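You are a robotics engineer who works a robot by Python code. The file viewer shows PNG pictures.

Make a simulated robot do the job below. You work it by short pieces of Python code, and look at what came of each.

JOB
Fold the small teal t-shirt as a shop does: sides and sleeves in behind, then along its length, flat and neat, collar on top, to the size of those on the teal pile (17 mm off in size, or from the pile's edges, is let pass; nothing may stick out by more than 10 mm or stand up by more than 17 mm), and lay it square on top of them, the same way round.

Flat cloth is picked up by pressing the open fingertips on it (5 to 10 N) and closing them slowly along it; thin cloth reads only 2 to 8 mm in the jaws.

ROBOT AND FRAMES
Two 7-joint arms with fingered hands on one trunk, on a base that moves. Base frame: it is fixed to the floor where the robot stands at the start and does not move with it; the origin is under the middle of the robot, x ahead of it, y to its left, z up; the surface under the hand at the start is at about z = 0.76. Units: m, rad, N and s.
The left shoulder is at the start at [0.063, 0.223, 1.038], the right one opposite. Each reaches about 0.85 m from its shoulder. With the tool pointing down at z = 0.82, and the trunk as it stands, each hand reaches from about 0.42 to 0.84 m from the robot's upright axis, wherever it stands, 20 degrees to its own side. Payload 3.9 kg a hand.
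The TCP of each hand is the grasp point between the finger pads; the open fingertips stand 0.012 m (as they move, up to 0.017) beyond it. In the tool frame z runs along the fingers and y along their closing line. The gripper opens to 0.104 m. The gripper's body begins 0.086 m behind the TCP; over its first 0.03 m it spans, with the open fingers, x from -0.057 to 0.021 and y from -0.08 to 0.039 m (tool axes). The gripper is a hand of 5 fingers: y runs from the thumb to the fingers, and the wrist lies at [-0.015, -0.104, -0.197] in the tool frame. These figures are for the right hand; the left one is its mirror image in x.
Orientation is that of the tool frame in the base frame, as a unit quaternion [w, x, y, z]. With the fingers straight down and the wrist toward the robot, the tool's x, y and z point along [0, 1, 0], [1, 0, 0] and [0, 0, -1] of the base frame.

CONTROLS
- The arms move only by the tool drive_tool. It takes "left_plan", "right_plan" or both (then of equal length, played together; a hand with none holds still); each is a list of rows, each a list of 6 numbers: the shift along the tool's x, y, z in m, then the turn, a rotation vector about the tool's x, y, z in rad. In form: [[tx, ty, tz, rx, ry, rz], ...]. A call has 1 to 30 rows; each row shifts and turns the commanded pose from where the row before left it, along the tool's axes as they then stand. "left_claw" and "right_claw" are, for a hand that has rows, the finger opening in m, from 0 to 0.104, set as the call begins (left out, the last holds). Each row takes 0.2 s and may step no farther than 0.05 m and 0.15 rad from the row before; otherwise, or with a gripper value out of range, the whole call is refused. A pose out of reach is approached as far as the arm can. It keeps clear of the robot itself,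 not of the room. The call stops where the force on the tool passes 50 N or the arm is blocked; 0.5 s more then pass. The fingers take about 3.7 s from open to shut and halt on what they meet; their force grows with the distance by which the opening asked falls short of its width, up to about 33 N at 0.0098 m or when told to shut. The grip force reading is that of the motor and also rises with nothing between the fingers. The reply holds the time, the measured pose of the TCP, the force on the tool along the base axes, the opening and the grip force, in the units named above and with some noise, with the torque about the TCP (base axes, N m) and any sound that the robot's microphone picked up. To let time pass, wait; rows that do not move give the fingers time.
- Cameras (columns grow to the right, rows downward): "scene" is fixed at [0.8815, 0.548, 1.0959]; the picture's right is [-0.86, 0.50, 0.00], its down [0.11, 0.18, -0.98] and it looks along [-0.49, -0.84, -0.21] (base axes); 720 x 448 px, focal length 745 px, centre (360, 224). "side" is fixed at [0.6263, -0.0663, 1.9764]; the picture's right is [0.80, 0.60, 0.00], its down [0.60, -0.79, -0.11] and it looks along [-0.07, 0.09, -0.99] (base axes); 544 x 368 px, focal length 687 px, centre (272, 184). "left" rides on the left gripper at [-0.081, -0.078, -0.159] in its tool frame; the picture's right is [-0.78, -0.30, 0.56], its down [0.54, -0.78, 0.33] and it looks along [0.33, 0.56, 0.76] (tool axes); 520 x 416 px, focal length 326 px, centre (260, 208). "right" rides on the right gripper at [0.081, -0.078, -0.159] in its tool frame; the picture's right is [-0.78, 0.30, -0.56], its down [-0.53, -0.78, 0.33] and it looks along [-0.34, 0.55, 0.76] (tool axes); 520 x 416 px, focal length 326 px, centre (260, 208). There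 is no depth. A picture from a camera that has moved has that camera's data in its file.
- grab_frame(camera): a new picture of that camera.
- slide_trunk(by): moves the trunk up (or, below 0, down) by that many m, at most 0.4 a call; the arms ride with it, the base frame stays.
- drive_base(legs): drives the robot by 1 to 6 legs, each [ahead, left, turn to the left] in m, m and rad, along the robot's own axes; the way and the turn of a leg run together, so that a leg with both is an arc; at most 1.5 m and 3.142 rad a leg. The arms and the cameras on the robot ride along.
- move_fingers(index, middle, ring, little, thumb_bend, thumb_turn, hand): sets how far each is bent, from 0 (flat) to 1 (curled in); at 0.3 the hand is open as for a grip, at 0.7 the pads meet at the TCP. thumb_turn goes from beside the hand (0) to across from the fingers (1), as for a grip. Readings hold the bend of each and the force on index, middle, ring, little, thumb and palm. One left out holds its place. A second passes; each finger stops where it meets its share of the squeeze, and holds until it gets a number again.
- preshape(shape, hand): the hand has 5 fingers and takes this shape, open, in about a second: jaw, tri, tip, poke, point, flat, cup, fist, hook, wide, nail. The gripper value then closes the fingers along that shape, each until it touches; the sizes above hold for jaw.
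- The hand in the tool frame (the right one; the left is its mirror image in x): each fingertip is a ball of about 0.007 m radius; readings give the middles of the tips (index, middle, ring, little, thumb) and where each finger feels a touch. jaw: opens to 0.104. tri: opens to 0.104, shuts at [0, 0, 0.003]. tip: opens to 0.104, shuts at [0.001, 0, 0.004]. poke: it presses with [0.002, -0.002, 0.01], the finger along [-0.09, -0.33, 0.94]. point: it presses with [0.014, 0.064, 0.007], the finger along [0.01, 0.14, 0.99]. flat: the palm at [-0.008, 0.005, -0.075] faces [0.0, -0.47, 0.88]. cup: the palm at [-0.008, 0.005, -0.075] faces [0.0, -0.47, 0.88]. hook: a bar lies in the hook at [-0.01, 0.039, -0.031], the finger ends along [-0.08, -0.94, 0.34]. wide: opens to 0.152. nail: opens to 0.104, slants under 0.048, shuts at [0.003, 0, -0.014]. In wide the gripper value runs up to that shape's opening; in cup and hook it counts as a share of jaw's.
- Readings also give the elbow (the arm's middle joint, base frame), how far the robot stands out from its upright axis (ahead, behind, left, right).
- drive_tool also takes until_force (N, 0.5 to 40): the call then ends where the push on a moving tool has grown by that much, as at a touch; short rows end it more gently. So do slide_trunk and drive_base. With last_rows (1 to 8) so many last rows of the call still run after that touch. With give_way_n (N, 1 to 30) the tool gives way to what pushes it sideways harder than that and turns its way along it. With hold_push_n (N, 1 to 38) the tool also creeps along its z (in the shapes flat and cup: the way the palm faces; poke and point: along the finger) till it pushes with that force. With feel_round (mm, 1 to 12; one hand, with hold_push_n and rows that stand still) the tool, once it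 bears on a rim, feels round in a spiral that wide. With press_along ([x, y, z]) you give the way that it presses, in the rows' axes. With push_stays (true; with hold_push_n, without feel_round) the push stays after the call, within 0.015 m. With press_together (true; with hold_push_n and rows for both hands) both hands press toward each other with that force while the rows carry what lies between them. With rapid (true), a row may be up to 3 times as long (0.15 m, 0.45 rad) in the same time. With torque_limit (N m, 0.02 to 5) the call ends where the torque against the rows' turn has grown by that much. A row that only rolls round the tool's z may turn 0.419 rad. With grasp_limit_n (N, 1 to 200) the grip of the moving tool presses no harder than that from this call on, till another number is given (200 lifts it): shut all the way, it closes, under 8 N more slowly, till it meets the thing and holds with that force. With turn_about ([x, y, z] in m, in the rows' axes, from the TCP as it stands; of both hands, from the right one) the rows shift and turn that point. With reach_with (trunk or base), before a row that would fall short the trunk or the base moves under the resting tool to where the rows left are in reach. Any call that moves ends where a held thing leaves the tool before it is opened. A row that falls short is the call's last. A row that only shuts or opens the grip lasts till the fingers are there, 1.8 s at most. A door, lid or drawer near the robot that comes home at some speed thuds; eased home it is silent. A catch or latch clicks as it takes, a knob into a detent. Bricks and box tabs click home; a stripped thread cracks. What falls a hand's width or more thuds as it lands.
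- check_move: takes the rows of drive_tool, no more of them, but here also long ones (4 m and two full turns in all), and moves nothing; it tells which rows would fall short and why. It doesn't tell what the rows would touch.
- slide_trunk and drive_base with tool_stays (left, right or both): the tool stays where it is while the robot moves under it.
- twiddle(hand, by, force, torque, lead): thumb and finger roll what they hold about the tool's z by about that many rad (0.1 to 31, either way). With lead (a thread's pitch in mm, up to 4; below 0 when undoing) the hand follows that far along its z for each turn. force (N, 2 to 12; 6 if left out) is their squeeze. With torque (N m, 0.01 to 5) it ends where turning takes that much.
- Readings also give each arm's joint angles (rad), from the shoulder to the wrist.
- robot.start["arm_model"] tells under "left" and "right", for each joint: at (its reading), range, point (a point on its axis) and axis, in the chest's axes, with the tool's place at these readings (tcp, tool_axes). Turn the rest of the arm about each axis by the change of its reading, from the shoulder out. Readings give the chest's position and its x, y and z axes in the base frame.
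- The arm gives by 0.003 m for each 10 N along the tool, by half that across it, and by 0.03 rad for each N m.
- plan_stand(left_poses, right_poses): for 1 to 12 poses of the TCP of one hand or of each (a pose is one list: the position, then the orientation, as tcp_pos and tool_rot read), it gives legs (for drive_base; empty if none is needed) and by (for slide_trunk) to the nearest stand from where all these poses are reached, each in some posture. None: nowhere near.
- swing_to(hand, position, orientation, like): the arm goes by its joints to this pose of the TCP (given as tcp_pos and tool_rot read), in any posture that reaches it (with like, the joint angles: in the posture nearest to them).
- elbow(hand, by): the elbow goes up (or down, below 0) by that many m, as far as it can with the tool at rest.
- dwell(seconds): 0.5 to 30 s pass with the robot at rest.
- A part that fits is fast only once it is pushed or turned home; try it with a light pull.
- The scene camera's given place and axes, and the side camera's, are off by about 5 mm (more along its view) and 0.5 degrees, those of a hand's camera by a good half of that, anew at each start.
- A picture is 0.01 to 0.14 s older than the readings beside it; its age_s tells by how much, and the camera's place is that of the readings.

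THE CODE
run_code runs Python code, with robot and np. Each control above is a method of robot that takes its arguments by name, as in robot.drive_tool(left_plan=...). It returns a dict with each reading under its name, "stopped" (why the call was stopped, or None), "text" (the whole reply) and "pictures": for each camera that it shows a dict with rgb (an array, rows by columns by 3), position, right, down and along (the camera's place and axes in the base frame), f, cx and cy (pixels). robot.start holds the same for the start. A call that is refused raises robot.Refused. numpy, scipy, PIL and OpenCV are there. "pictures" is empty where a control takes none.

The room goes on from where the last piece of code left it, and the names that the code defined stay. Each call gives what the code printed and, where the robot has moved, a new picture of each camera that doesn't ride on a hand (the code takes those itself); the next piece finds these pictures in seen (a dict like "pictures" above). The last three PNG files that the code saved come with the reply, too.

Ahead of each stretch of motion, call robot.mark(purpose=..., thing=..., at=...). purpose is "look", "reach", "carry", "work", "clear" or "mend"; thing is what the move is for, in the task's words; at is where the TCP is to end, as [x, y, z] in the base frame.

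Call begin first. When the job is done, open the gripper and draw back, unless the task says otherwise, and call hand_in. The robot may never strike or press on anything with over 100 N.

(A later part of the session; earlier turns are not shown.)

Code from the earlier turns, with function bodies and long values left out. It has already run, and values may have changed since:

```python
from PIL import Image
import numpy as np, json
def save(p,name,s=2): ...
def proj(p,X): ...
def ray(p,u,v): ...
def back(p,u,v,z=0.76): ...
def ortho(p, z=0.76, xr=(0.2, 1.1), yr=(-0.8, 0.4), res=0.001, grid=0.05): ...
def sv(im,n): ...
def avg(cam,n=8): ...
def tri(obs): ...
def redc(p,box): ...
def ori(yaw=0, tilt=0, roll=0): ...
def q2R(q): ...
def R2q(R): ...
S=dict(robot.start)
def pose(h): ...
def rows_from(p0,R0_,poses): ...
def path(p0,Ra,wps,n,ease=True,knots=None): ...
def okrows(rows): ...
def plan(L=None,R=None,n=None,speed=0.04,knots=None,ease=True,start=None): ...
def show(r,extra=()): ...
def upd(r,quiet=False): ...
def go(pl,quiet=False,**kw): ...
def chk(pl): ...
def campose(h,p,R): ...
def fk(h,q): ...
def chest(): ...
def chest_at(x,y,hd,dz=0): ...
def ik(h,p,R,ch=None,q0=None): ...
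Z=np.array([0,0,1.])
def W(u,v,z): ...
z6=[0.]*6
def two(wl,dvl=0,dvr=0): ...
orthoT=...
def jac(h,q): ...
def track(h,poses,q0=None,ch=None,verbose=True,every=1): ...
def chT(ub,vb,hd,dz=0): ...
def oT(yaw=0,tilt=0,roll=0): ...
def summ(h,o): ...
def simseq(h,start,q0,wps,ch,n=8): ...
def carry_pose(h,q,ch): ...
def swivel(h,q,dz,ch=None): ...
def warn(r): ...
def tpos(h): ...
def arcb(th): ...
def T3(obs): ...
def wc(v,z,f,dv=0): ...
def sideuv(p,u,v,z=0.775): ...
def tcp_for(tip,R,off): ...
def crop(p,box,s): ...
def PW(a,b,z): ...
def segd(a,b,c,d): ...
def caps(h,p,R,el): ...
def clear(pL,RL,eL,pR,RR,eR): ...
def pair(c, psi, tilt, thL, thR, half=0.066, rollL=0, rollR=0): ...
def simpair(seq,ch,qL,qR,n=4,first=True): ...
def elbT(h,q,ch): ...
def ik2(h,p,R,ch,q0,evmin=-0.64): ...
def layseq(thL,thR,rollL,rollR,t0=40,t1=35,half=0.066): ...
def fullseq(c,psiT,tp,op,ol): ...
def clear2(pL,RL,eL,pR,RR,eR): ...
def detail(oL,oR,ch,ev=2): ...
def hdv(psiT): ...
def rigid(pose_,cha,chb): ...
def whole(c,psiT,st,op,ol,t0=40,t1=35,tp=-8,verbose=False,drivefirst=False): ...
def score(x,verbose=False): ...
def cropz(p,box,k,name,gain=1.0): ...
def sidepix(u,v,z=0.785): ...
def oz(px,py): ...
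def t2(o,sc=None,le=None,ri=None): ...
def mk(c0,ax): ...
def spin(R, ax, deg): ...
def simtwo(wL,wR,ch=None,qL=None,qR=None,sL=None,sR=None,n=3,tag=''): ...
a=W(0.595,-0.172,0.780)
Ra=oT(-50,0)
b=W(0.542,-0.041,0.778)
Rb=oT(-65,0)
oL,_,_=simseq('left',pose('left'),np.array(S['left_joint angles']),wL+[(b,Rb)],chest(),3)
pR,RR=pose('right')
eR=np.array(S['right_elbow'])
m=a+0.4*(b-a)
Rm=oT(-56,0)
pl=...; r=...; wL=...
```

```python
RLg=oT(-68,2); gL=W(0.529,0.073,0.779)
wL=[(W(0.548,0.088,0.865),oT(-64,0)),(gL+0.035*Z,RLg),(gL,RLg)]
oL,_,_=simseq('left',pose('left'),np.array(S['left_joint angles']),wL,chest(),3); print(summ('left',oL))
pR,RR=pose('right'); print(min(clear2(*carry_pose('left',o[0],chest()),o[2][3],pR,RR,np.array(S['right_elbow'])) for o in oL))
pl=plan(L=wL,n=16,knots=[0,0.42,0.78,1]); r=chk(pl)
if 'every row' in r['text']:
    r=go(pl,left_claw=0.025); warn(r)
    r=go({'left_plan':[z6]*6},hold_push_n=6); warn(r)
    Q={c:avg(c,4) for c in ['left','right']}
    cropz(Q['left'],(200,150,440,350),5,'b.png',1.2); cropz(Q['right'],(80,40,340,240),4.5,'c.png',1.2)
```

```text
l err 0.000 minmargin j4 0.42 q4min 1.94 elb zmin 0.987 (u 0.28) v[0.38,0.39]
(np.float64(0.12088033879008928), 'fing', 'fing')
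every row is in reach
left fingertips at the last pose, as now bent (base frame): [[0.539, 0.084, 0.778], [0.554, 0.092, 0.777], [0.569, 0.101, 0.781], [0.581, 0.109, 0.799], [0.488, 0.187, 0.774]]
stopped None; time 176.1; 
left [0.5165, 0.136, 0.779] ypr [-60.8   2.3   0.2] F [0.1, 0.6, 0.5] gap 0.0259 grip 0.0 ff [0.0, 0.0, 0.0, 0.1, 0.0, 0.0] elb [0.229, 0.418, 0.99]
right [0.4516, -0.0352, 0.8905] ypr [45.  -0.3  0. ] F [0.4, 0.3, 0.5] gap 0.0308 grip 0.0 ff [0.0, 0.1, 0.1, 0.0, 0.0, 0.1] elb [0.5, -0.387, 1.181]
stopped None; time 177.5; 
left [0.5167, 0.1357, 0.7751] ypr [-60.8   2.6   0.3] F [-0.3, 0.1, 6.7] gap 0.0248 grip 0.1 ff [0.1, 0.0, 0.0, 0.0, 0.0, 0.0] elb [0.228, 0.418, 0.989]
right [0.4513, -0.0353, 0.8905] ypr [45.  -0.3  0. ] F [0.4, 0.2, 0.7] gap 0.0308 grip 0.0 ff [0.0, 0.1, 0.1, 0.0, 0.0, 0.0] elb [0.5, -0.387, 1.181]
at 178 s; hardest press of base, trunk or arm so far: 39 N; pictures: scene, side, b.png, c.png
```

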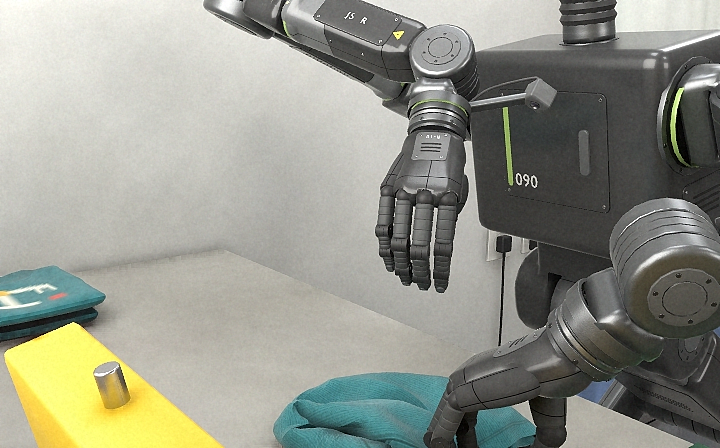

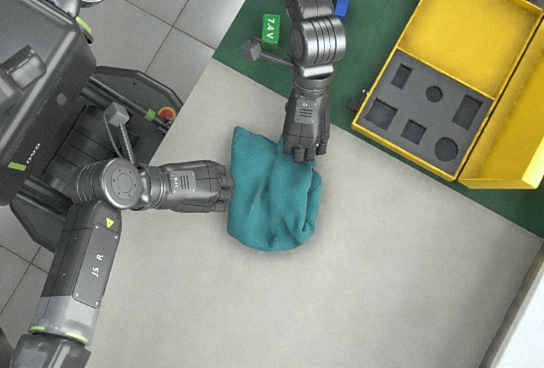

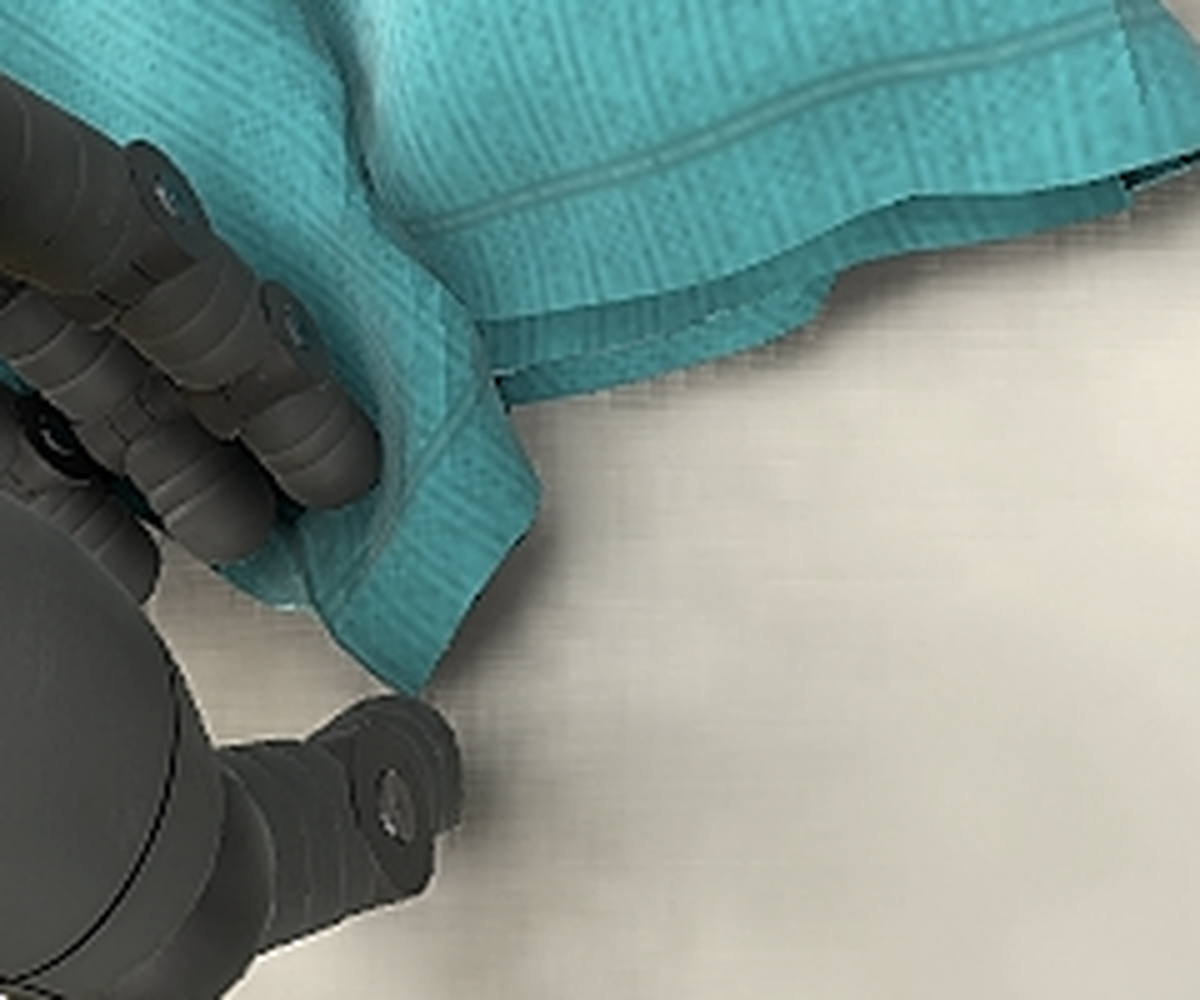

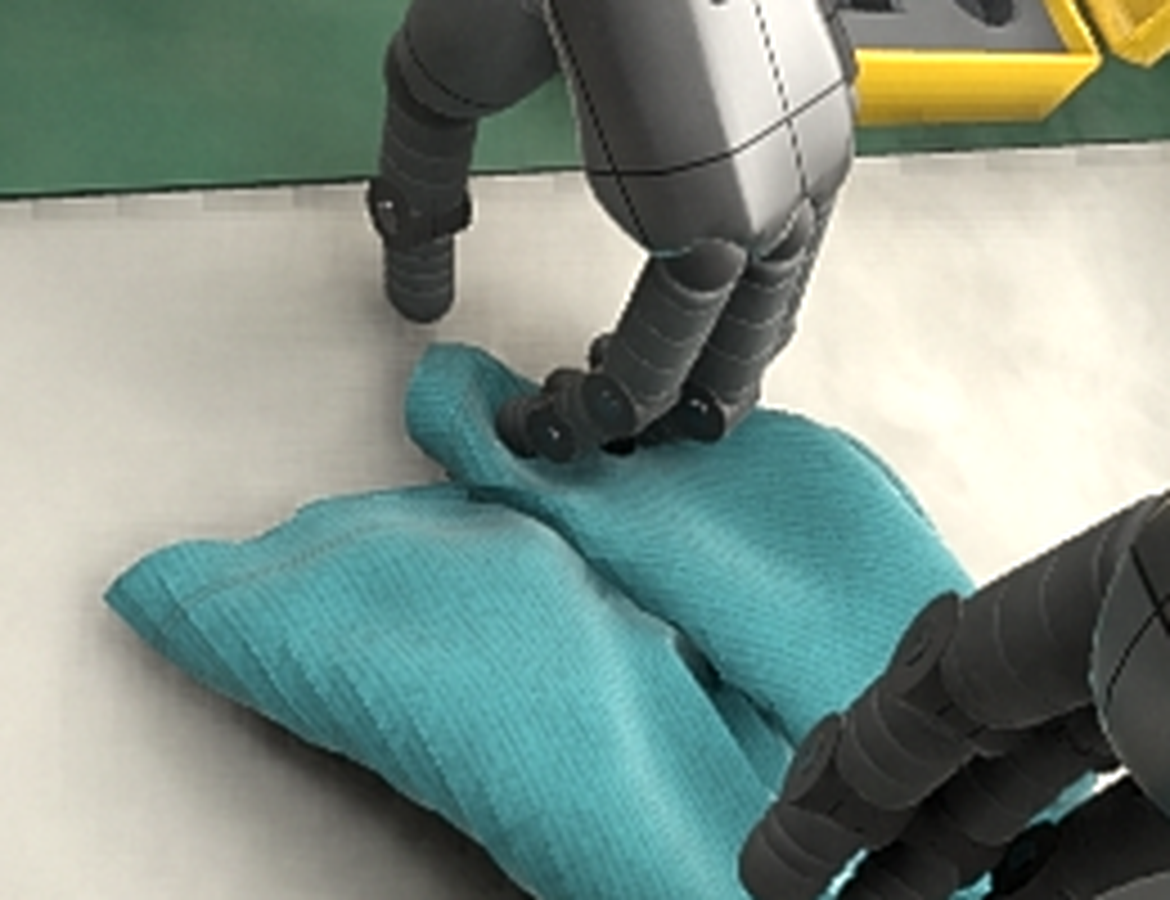

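```python
r=go({'left_plan':[z6]*8},hold_push_n=6,left_claw=0.0); warn(r)
wL=[(W(0.532,0.074,0.81),RLg),(W(0.57,0.072,0.845),RLg),(W(0.625,0.068,0.85),oT(-62,0))]
pl=plan(L=wL,speed=0.016); r=chk(pl)
if 'every row' in r['text']:
    r=go(pl); warn(r)
Q={c:avg(c,5) for c in ['scene','side','left','right']}
sv(orthoT(Q['side'],z=0.775,ur=(0.38,0.70),vr=(-0.18,0.14),res=0.0003),'o1.png')
Image.fromarray(np.hstack([Q['left']['rgb'],Q['right']['rgb']])).resize((1820,728),Image.LANCZOS).save('h.png')
```

```text
stopped None; time 181.1; 
left [0.5168, 0.1355, 0.7737] ypr [-60.8   2.5   0.3] F [0.1, 0.3, 5.5] gap 0.0 grip 33.0 ff [0.0, 0.1, 0.0, 0.0, 0.0, 0.1] elb [0.229, 0.417, 0.988]
right [0.4515, -0.0352, 0.8904] ypr [45.  -0.3  0. ] F [0.6, 0.4, 0.7] gap 0.0308 grip 0.1 ff [0.0, 0.0, 0.1, 0.1, 0.0, 0.1] elb [0.5, -0.387, 1.181]
every row is in reach
left fingertips at the last pose, as now bent (base frame): [[0.607, 0.14, 0.844], [0.622, 0.15, 0.843], [0.635, 0.161, 0.846], [0.648, 0.168, 0.859], [0.615, 0.145, 0.845]]
stopped None; time 184.0; 
left [0.6127, 0.1443, 0.8467] ypr [-55.    0.   -0.3] F [-0.3, 0.2, -0.1] gap 0.0 grip 2.3 ff [0.0, 0.0, 0.0, 0.1, 0.0, 0.1] elb [0.307, 0.39, 0.997]
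right [0.4515, -0.0351, 0.8907] ypr [45.  -0.3  0. ] F [0.4, 0.2, 0.2] gap 0.0308 grip 0.0 ff [0.0, 0.0, 0.0, 0.0, 0.0, 0.1] elb [0.5, -0.386, 1.181]
at 184 s; hardest press of base, trunk or arm so far: 39 N; pictures: scene, side, o1.png, h.png
```

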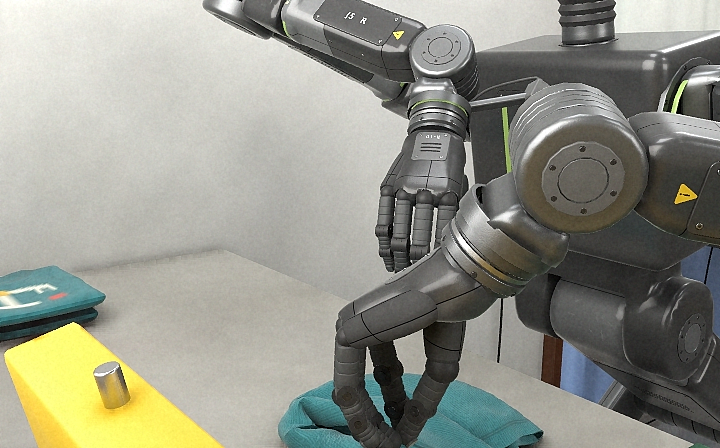

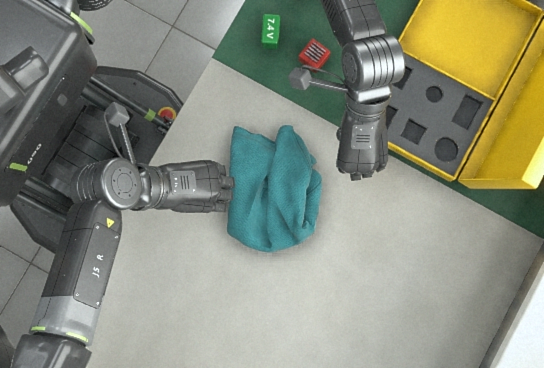

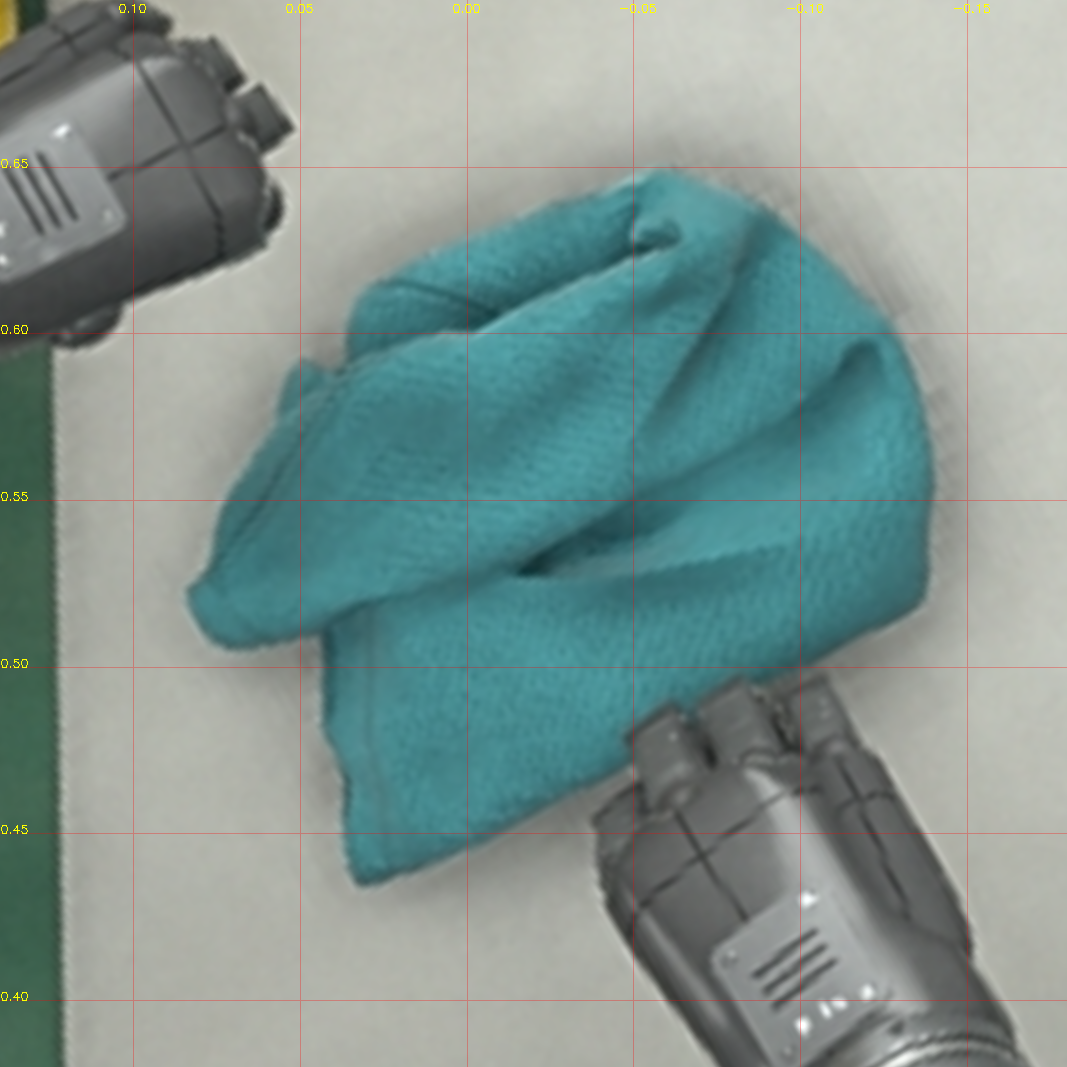

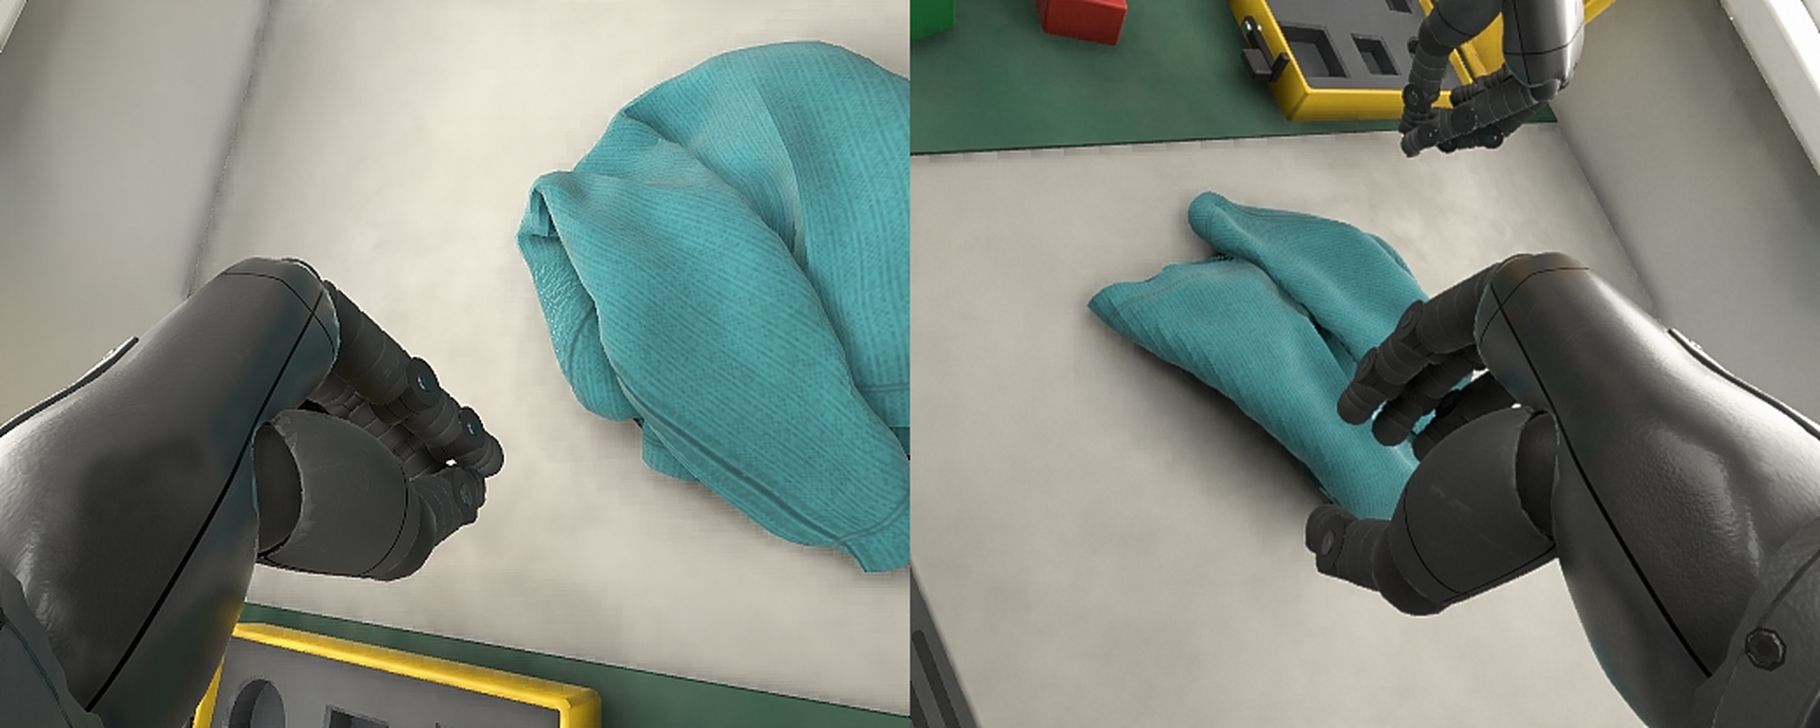

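```python
print(S['left_fingertips'],S['left_bend'])
RLg=oT(-70,1); gL=W(0.526,0.069,0.779)
wL=[(W(0.57,0.072,0.85),oT(-66,0)),(gL+0.035*Z,RLg),(gL,RLg)]
pl=plan(L=wL,n=11,knots=[0,0.35,0.72,1]); r=chk(pl)
if 'every row' in r['text']:
    robot.mark(purpose='mend',thing='small teal t-shirt: take the far flap of the hem again',at=list(gL))
    r=go(pl,left_claw=0.033); warn(r)
    r=go({'left_plan':[z6]*6},hold_push_n=7); warn(r); print(S['left_fingertips'])
    Q={c:avg(c,4) for c in ['left','right']}
    cropz(Q['left'],(200,150,440,350),5,'b.png',1.2); cropz(Q['right'],(80,40,340,240),4.5,'c.png',1.2)
```

```text
[[-0.0082, 0.0046, 0.004], [0.0119, 0.0031, 0.0038], [0.0279, 0.0037, 0.0014], [0.0431, 0.0053, -0.0122], [0.0025, -0.0028, 0.0022]] [0.69, 0.71, 0.71, 0.71, 0.7, 1.0]
every row is in reach
left fingertips at the last pose, as now bent (base frame): [[0.507, 0.127, 0.775], [0.525, 0.136, 0.775], [0.539, 0.143, 0.778], [0.554, 0.148, 0.791], [0.513, 0.138, 0.778]]
stopped None; time 187.0; 
left [0.5134, 0.1327, 0.7801] ypr [-63.2   0.7   0.1] F [-0.5, 0.3, 1.7] gap 0.0333 grip 0.1 ff [0.0, 0.0, 0.0, 0.0, 0.0, 0.1] elb [0.2349, 0.416, 0.985]
right [0.4515, -0.0353, 0.8905] ypr [45.  -0.3  0. ] F [0.0, 0.3, 0.1] gap 0.0308 grip 0.1 ff [0.0, 0.0, 0.0, 0.0, 0.0, 0.0] elb [0.5, -0.387, 1.181]
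stopped None; time 188.5; 
left [0.5137, 0.1325, 0.778] ypr [-63.1   1.    0.1] F [-0.3, 0.3, 5.8] gap 0.0318 grip 0.0 ff [0.0, 0.0, 0.0, 0.0, 0.1, 0.1] elb [0.235, 0.416, 0.984]
right [0.4514, -0.0352, 0.8904] ypr [45.  -0.3  0. ] F [0.3, 0.1, 0.2] gap 0.0308 grip 0.0 ff [0.0, 0.0, 0.0, 0.0, 0.1, 0.0] elb [0.5, -0.387, 1.18]
[[-0.0065, 0.0226, 0.0042], [0.0113, 0.023, 0.0044], [0.0279, 0.0236, 0.0009], [0.0432, 0.0259, -0.012], [-0.0003, -0.0242, 0.0026]]
at 189 s; hardest press of base, trunk or arm so far: 39 N; pictures: scene, side, b.png, c.png
```

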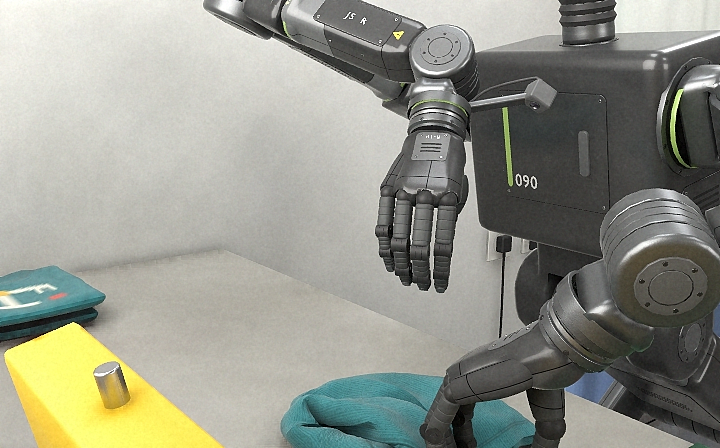

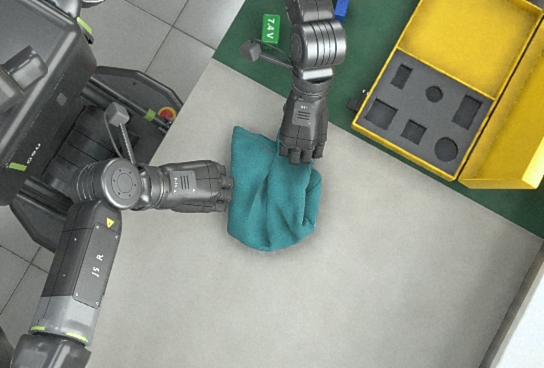

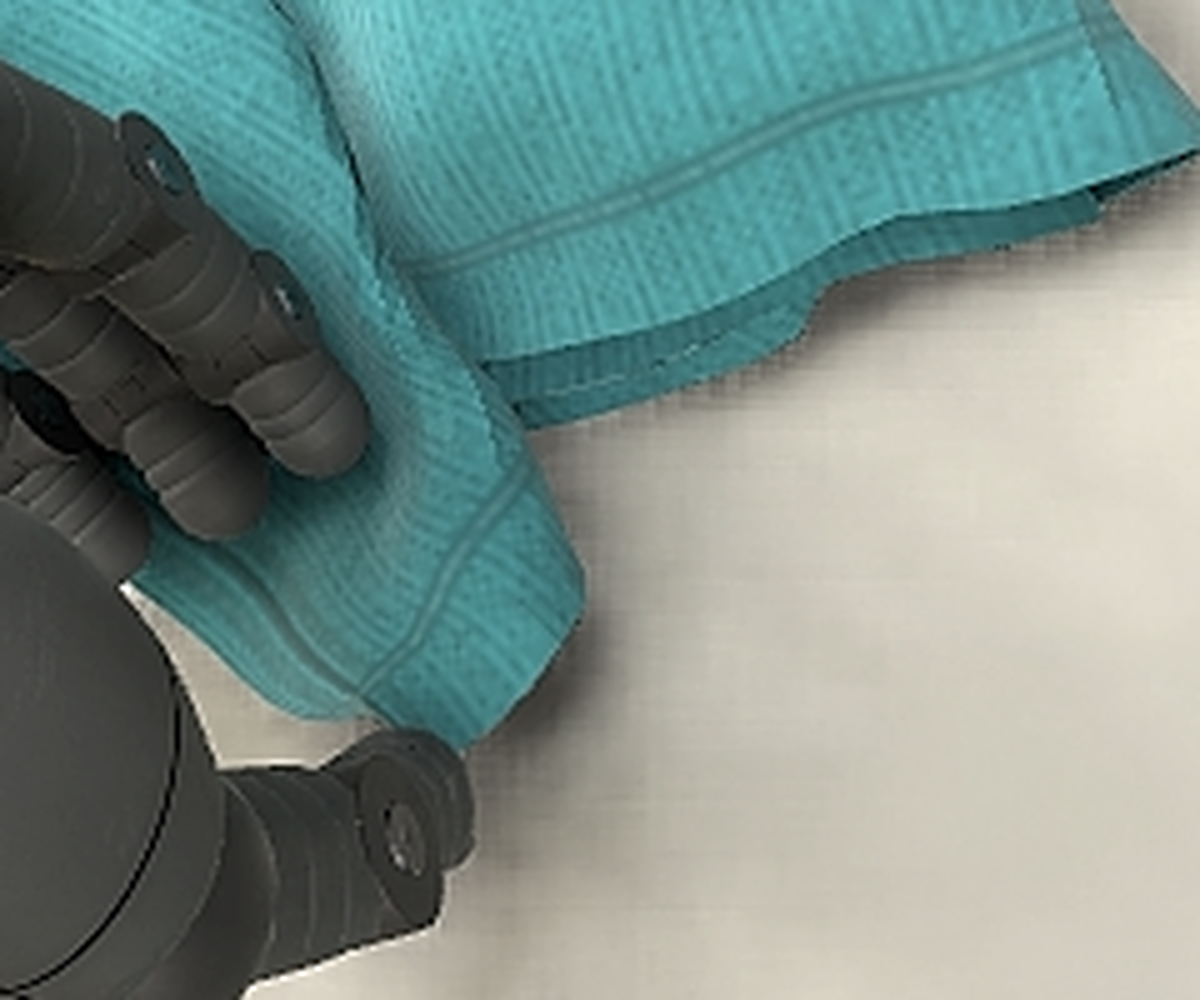

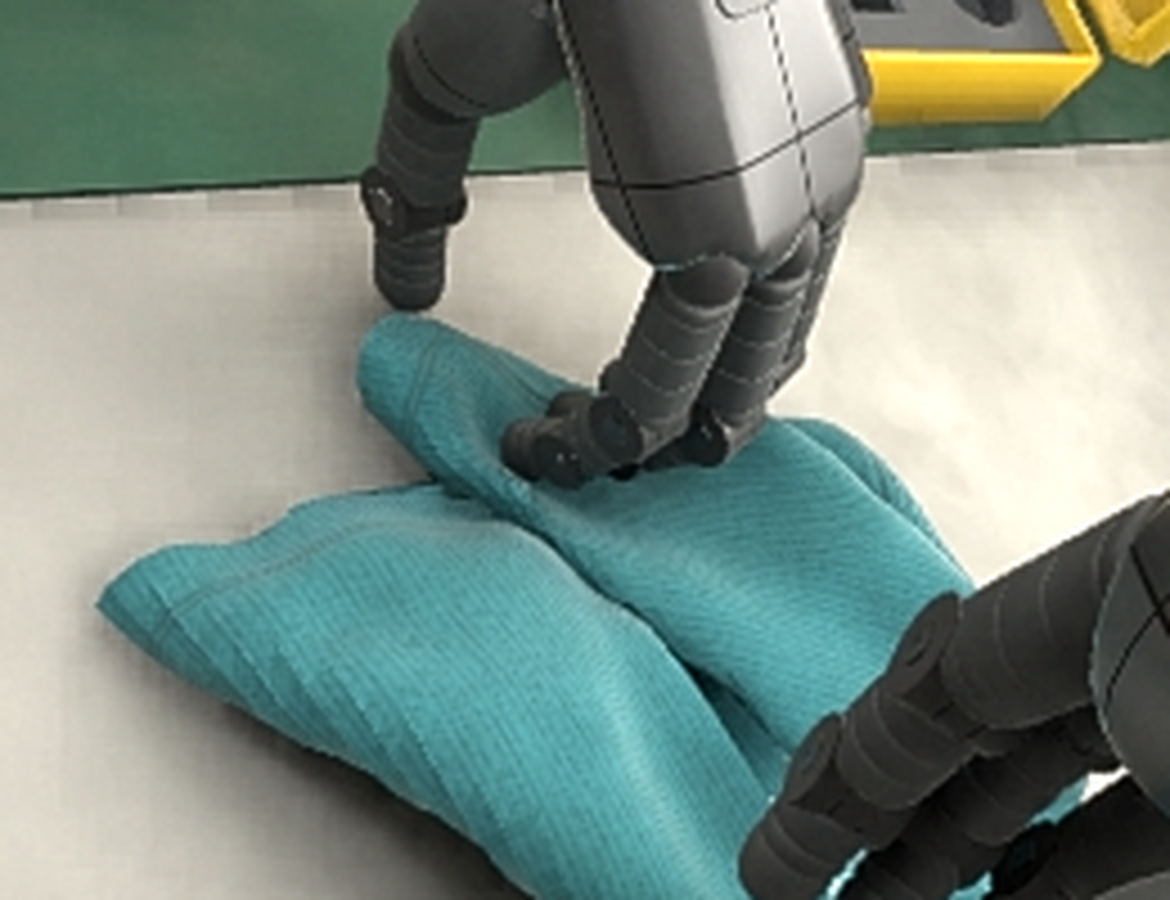

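```python
p0,_=pose('left')
pl=plan(L=[(p0,oT(-70,6))],n=4)
r=go(pl,left_claw=0.020,hold_push_n=7); warn(r)
r=go({'left_plan':[z6]*5},hold_push_n=7); warn(r); print(S['left_fingertips'])
Q1=avg('left',3)
r=go({'left_plan':[z6]*6},hold_push_n=7,left_claw=0.0,grasp_limit_n=16); warn(r); print(S['left_fingertips'])
Q2=avg('left',3); 
Image.fromarray(np.hstack([Q1['rgb'][150:350,200:440],Q2['rgb'][150:350,200:440]])).resize((1920,800),Image.LANCZOS).save('b.png')
cropz(avg('right',3),(80,40,340,240),4.5,'c.png',1.2)
```

```text
stopped None; time 189.9; 
left [0.5132, 0.1327, 0.7741] ypr [-63.1   5.6  -0.1] F [-0.1, 0.2, 3.2] gap 0.0147 grip 3.3 ff [0.1, 0.0, 0.0, 0.0, 0.0, 0.0] elb [0.221, 0.419, 0.985]
right [0.4518, -0.0353, 0.8905] ypr [45.  -0.3  0. ] F [0.4, 0.2, 0.1] gap 0.0308 grip 0.1 ff [0.0, 0.1, 0.0, 0.0, 0.0, 0.0] elb [0.5, -0.387, 1.18]
stopped None; time 191.1; 
left [0.5137, 0.1321, 0.7738] ypr [-63.2   5.9   0. ] F [-0.7, 0.2, 6.6] gap 0.0123 grip 0.8 ff [0.1, 0.0, 0.1, 0.0, 0.0, 0.0] elb [0.221, 0.419, 0.984]
right [0.4516, -0.0353, 0.8904] ypr [45.  -0.3  0. ] F [0.3, 0.2, 0.3] gap 0.0308 grip 0.1 ff [0.0, 0.0, 0.1, 0.0, 0.0, 0.1] elb [0.5, -0.387, 1.18]
[[-0.0055, 0.0116, 0.0031], [0.0111, 0.0119, 0.0032], [0.0281, 0.0087, 0.0002], [0.0422, 0.0117, -0.0121], [0.0, -0.0124, 0.0032]]
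stopped None; time 192.7; 
left [0.514, 0.132, 0.7738] ypr [-63.2   6.   -0.1] F [0.0, -0.2, 6.9] gap 0.0066 grip 16.4 ff [0.1, 0.0, 0.1, 0.0, 0.1, 0.0] elb [0.221, 0.419, 0.984]
right [0.4518, -0.0352, 0.8903] ypr [45.  -0.3  0. ] F [0.4, 0.1, 0.3] gap 0.0308 grip 0.0 ff [0.1, 0.0, 0.0, 0.1, 0.1, 0.0] elb [0.5, -0.387, 1.18]
[[-0.006, 0.0105, 0.0033], [0.0103, 0.0087, 0.0037], [0.0278, 0.0058, 0.0006], [0.0429, 0.0083, -0.012], [-0.0005, -0.0035, -0.0004]]
at 193 s; hardest press of base, trunk or arm so far: 39 N; pictures: scene, side, b.png, c.png
```

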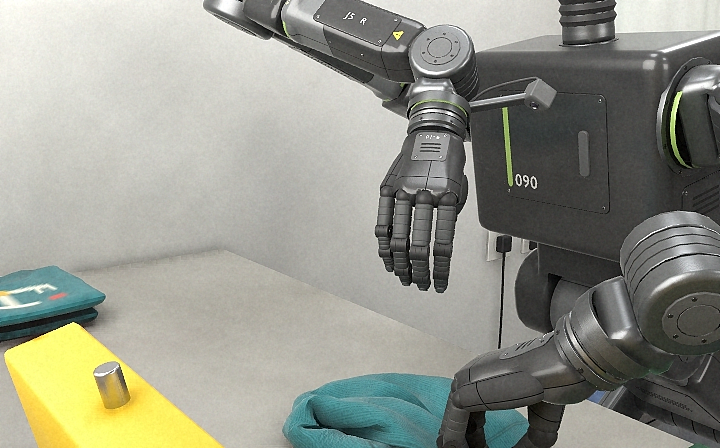

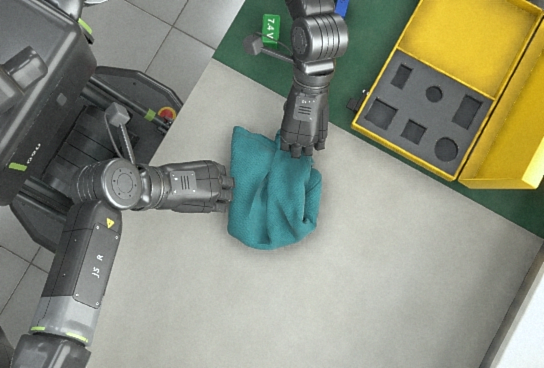

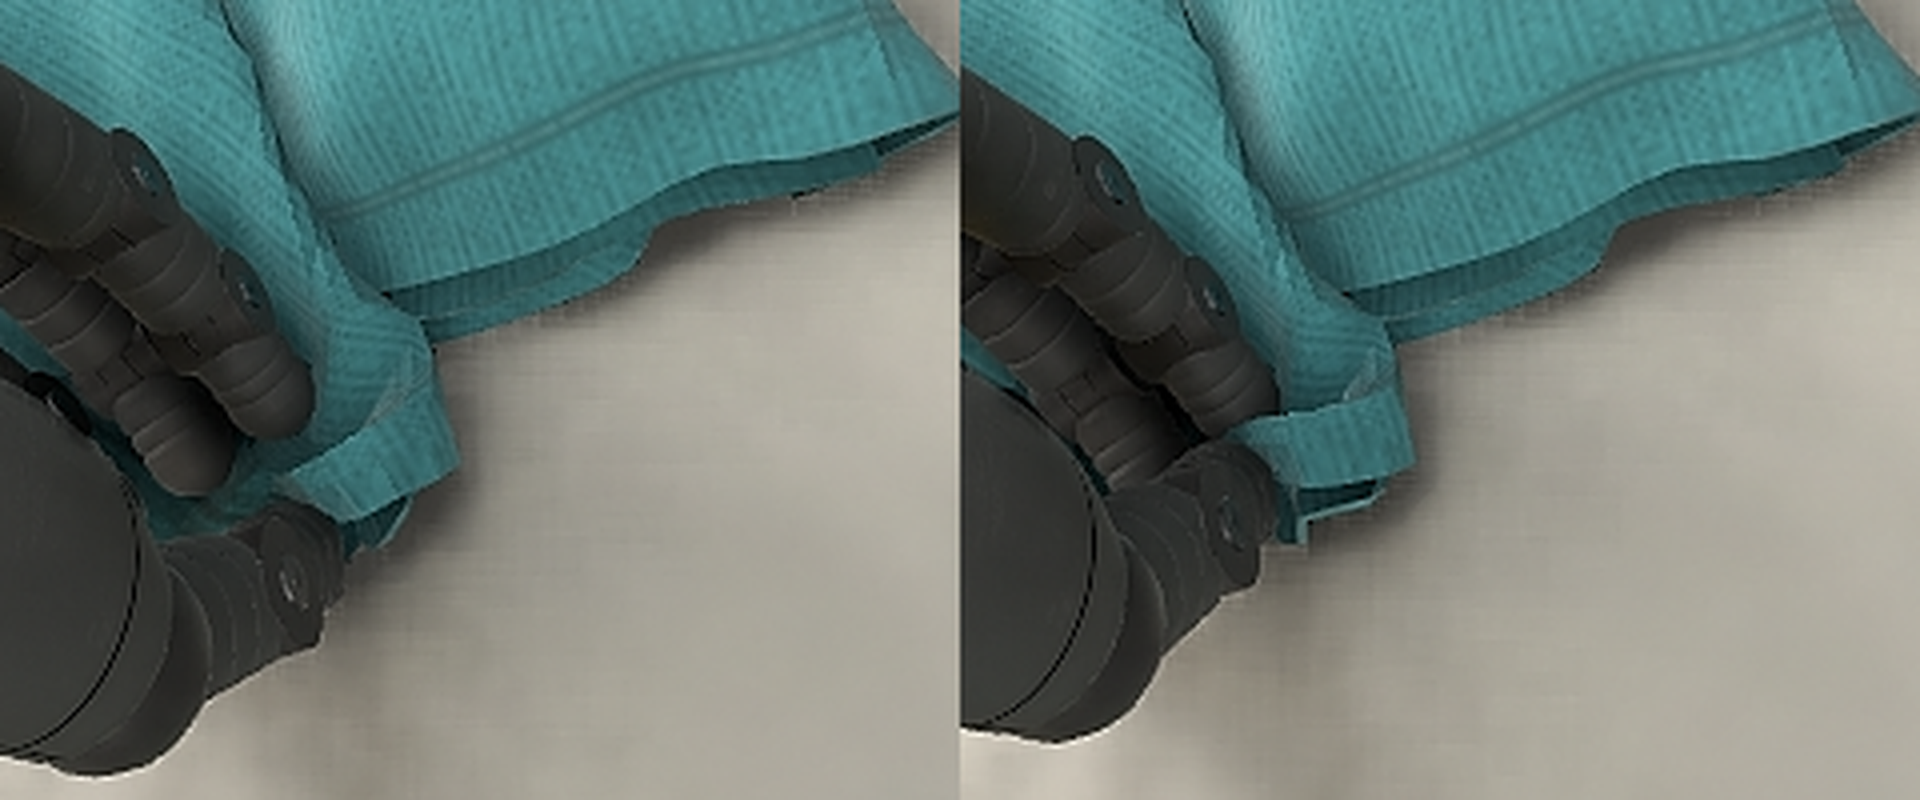

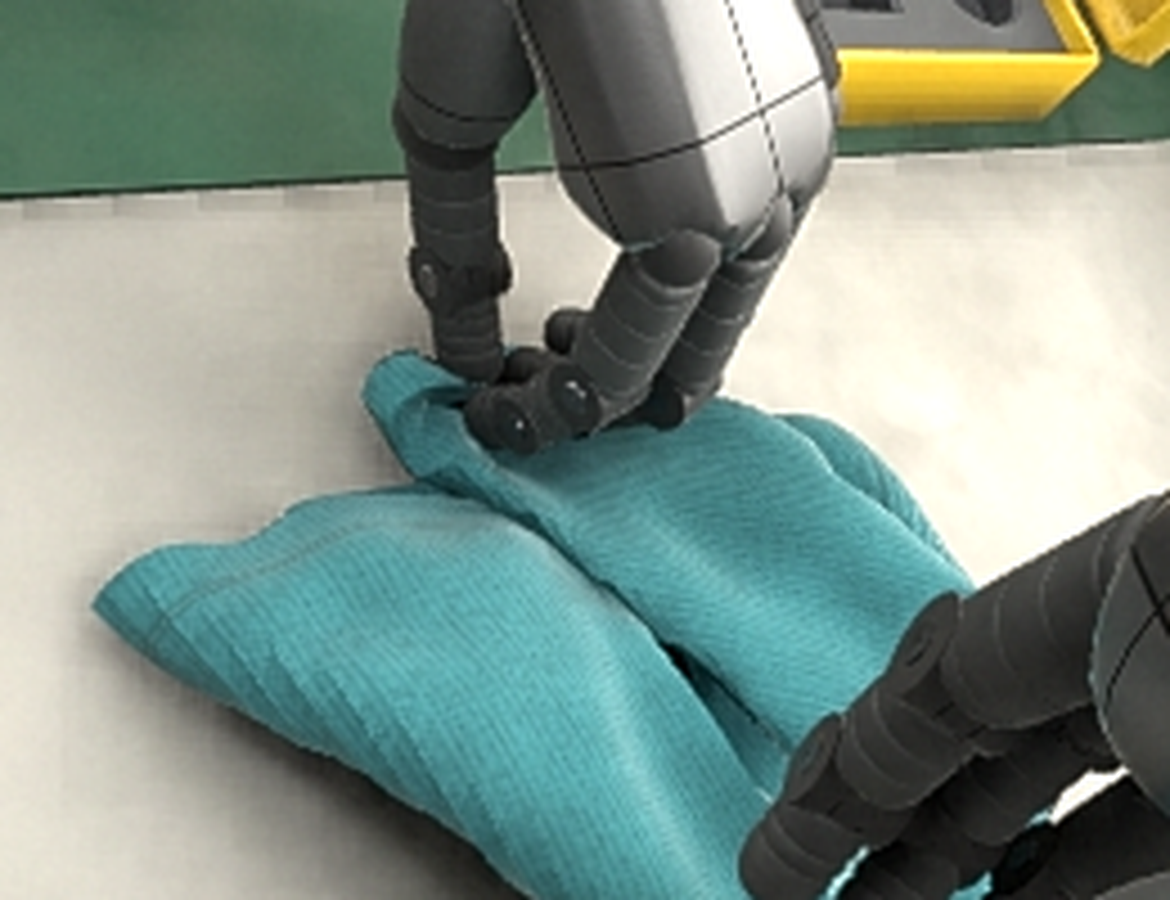

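```python
wL=[(W(0.530,0.069,0.81),oT(-70,4)),(W(0.565,0.068,0.845),oT(-68,0)),(W(0.62,0.064,0.85),oT(-62,0))]
pl=plan(L=wL,speed=0.015); r=chk(pl)
if 'every row' in r['text']:
    r=go(pl); warn(r)
Q={c:avg(c,5) for c in ['scene','side','left','right']}
sv(orthoT(Q['side'],z=0.775,ur=(0.38,0.70),vr=(-0.18,0.14),res=0.0003),'o1.png')
Image.fromarray(np.hstack([Q['left']['rgb'],Q['right']['rgb']])).resize((1820,728),Image.LANCZOS).save('h.png')
```

```text
every row is in reach
left fingertips at the last pose, as now bent (base frame): [[0.608, 0.127, 0.843], [0.621, 0.14, 0.843], [0.633, 0.151, 0.846], [0.647, 0.158, 0.858], [0.605, 0.142, 0.846]]
stopped None; time 195.7; 
left [0.6074, 0.1403, 0.8462] ypr [-54.6  -0.4  -0.1] F [-0.3, 0.2, -0.2] gap 0.0066 grip 16.1 ff [0.1, 0.0, 0.0, 0.1, 0.0, 0.0] elb [0.305, 0.39, 0.992]
right [0.4519, -0.0352, 0.8904] ypr [45.  -0.3  0. ] F [0.3, 0.0, 0.4] gap 0.0308 grip 0.1 ff [0.0, 0.0, 0.0, 0.0, 0.0, 0.0] elb [0.5, -0.3869, 1.181]
at 196 s; hardest press of base, trunk or arm so far: 39 N; pictures: scene, side, o1.png, h.png
```

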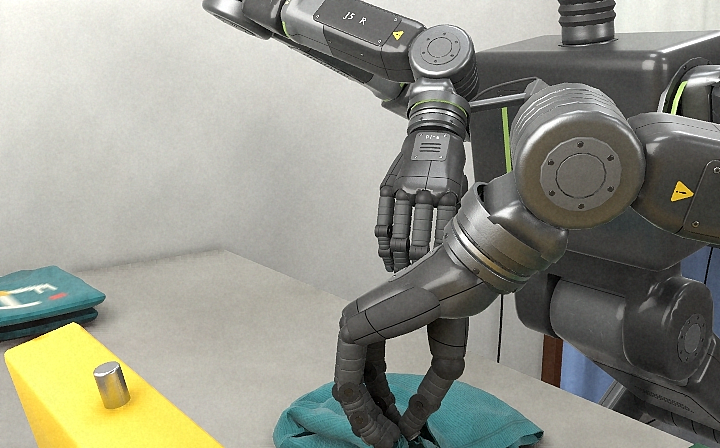

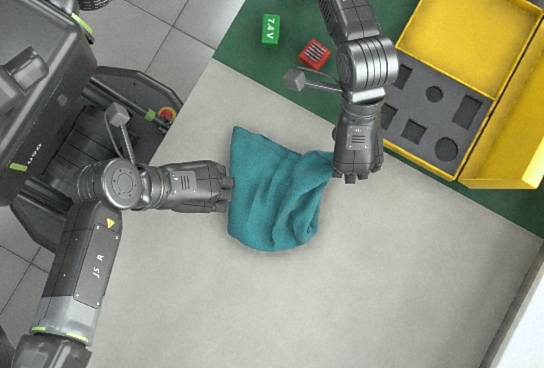

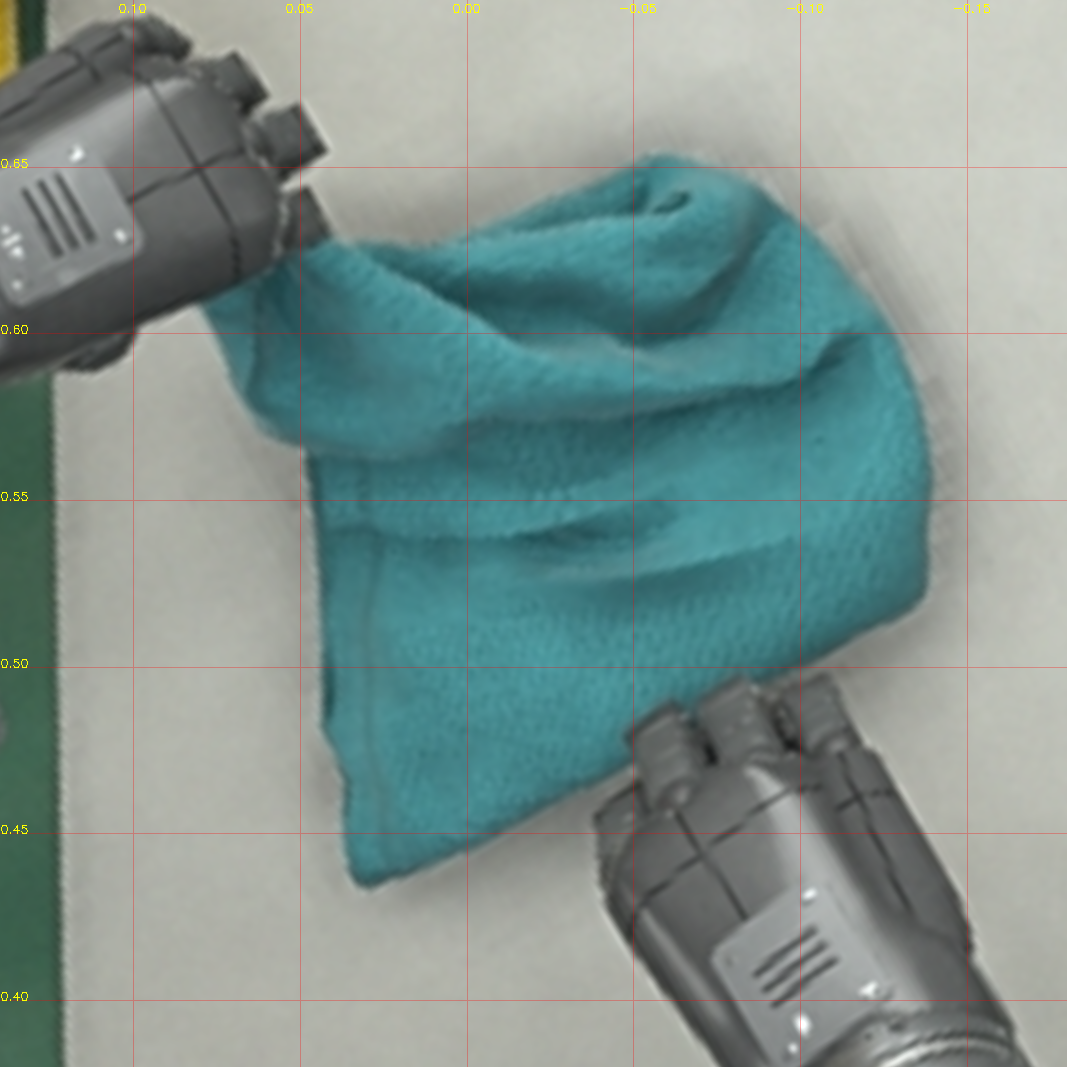

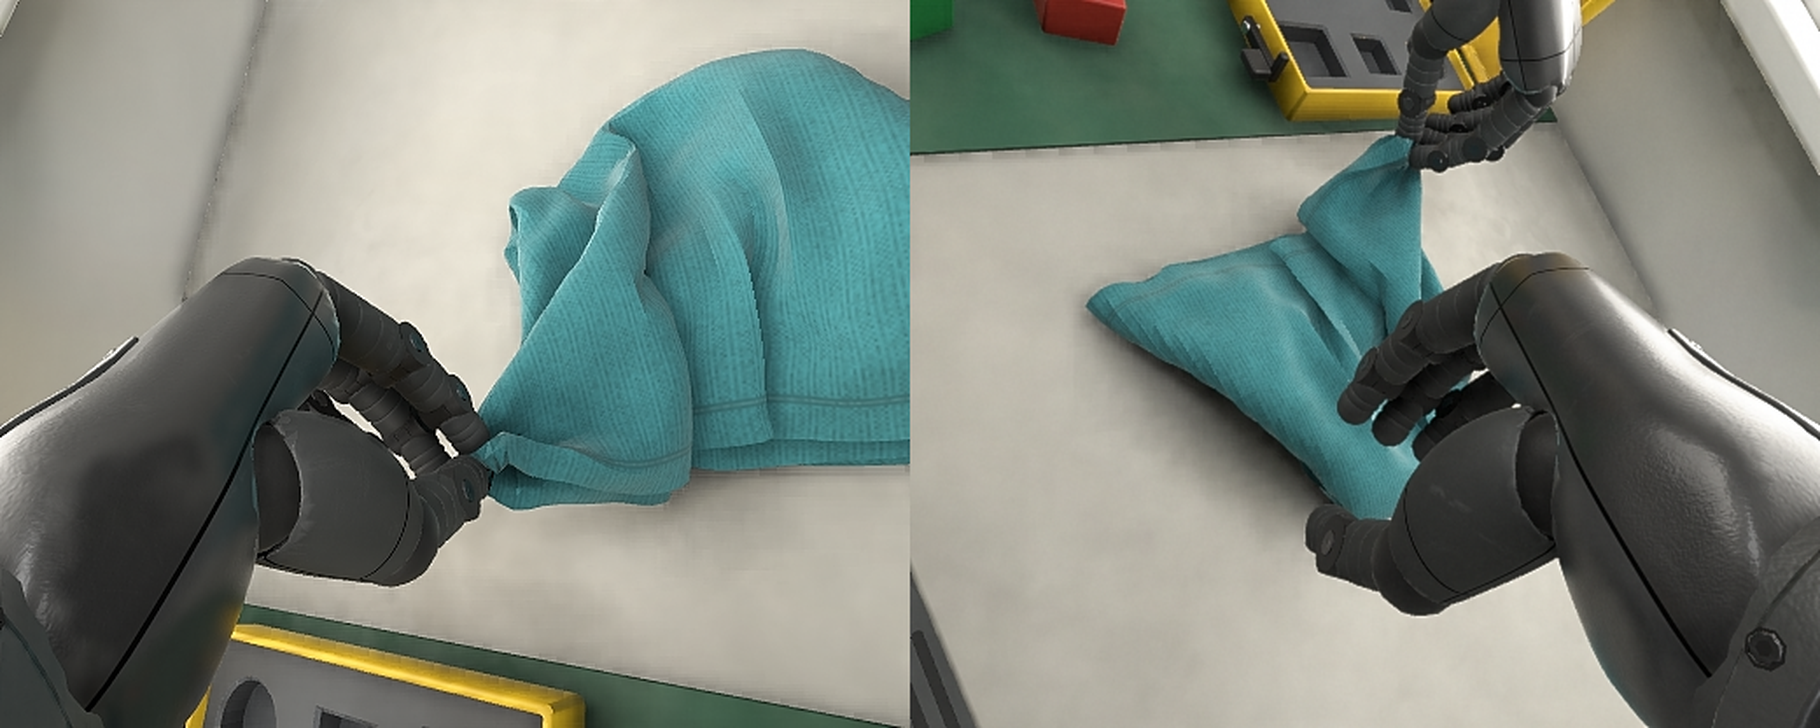

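```python
RRg=oT(92,-3); gR=W(0.452,0.028,0.780)
wR=[(W(0.447,-0.03,0.86),oT(68,0)),(W(0.451,0.022,0.82),RRg),(gR,RRg)]
oR,_,_=simseq('right',pose('right'),np.array(S['right_joint angles']),wR,chest(),4); print(summ('right',oR),oR[-1][0].round(2))
pL,RL=pose('left'); print(min(clear2(pL,RL,np.array(S['left_elbow']),*carry_pose('right',o[0],chest()),o[2][3]) for o in oR))
pl=plan(R=wR,speed=0.022,knots=[0,0.42,0.78,1]); print(len(pl['right_plan'])); r=chk(pl)
if 'every row' in r['text']:
    robot.mark(purpose='mend',thing='small teal t-shirt: take the near hem corner',at=list(gR))
    r=go(pl,right_claw=0.033); warn(r)
    if not r['stopped']:
        r=go({'right_plan':[z6]*6},hold_push_n=7); warn(r); print(S['right_fingertips'])
    Q={c:avg(c,4) for c in ['left','right']}
    cropz(Q['right'],(80,130,340,370),4.5,'c.png',1.2)
```

```text
r err 0.000 minmargin j4 0.23 q4min 1.77 elb zmin 1.085 (u 0.49) v[-0.44,-0.35] [ 1.91  0.02 -1.9   1.77  1.57 -0.63  0.16]
(np.float64(0.05406306221594519), 'cam', 'hand')
11
every row is in reach
right fingertips at the last pose, as now bent (base frame): [[0.436, 0.104, 0.775], [0.453, 0.106, 0.775], [0.469, 0.109, 0.779], [0.484, 0.114, 0.791], [0.449, 0.06, 0.779]]
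stopped None; time 198.3; 
left [0.6069, 0.1396, 0.8461] ypr [-54.6  -0.4  -0. ] F [-0.3, 0.1, -0.3] gap 0.0066 grip 15.2 ff [0.0, 0.0, 0.1, 0.0, 0.0, 0.0] elb [0.305, 0.39, 0.992]
right [0.4451, 0.0826, 0.7799] ypr [99.  -3.   0.2] F [0.0, 0.3, 1.5] gap 0.0329 grip 0.1 ff [0.0, 0.0, 0.0, 0.0, 0.0, 0.0] elb [0.529, -0.291, 1.082]
stopped None; time 199.8; 
left [0.6068, 0.1397, 0.846] ypr [-54.6  -0.4  -0. ] F [-0.1, 0.4, -0.2] gap 0.0066 grip 16.0 ff [0.0, 0.0, 0.0, 0.0, 0.0, 0.1] elb [0.305, 0.39, 0.992]
right [0.4451, 0.0823, 0.7737] ypr [99.  -3.1  0.1] F [0.0, 0.4, 4.7] gap 0.0333 grip 0.1 ff [0.5, 0.0, 0.0, 0.0, 0.0, 0.1] elb [0.529, -0.29, 1.079]
[[0.0058, 0.0225, 0.0047], [-0.0104, 0.023, 0.0046], [-0.0282, 0.0241, 0.0002], [-0.0432, 0.026, -0.0118], [-0.0005, -0.0239, 0.0035]]
at 200 s; hardest press of base, trunk or arm so far: 39 N; pictures: scene, side, c.png
```

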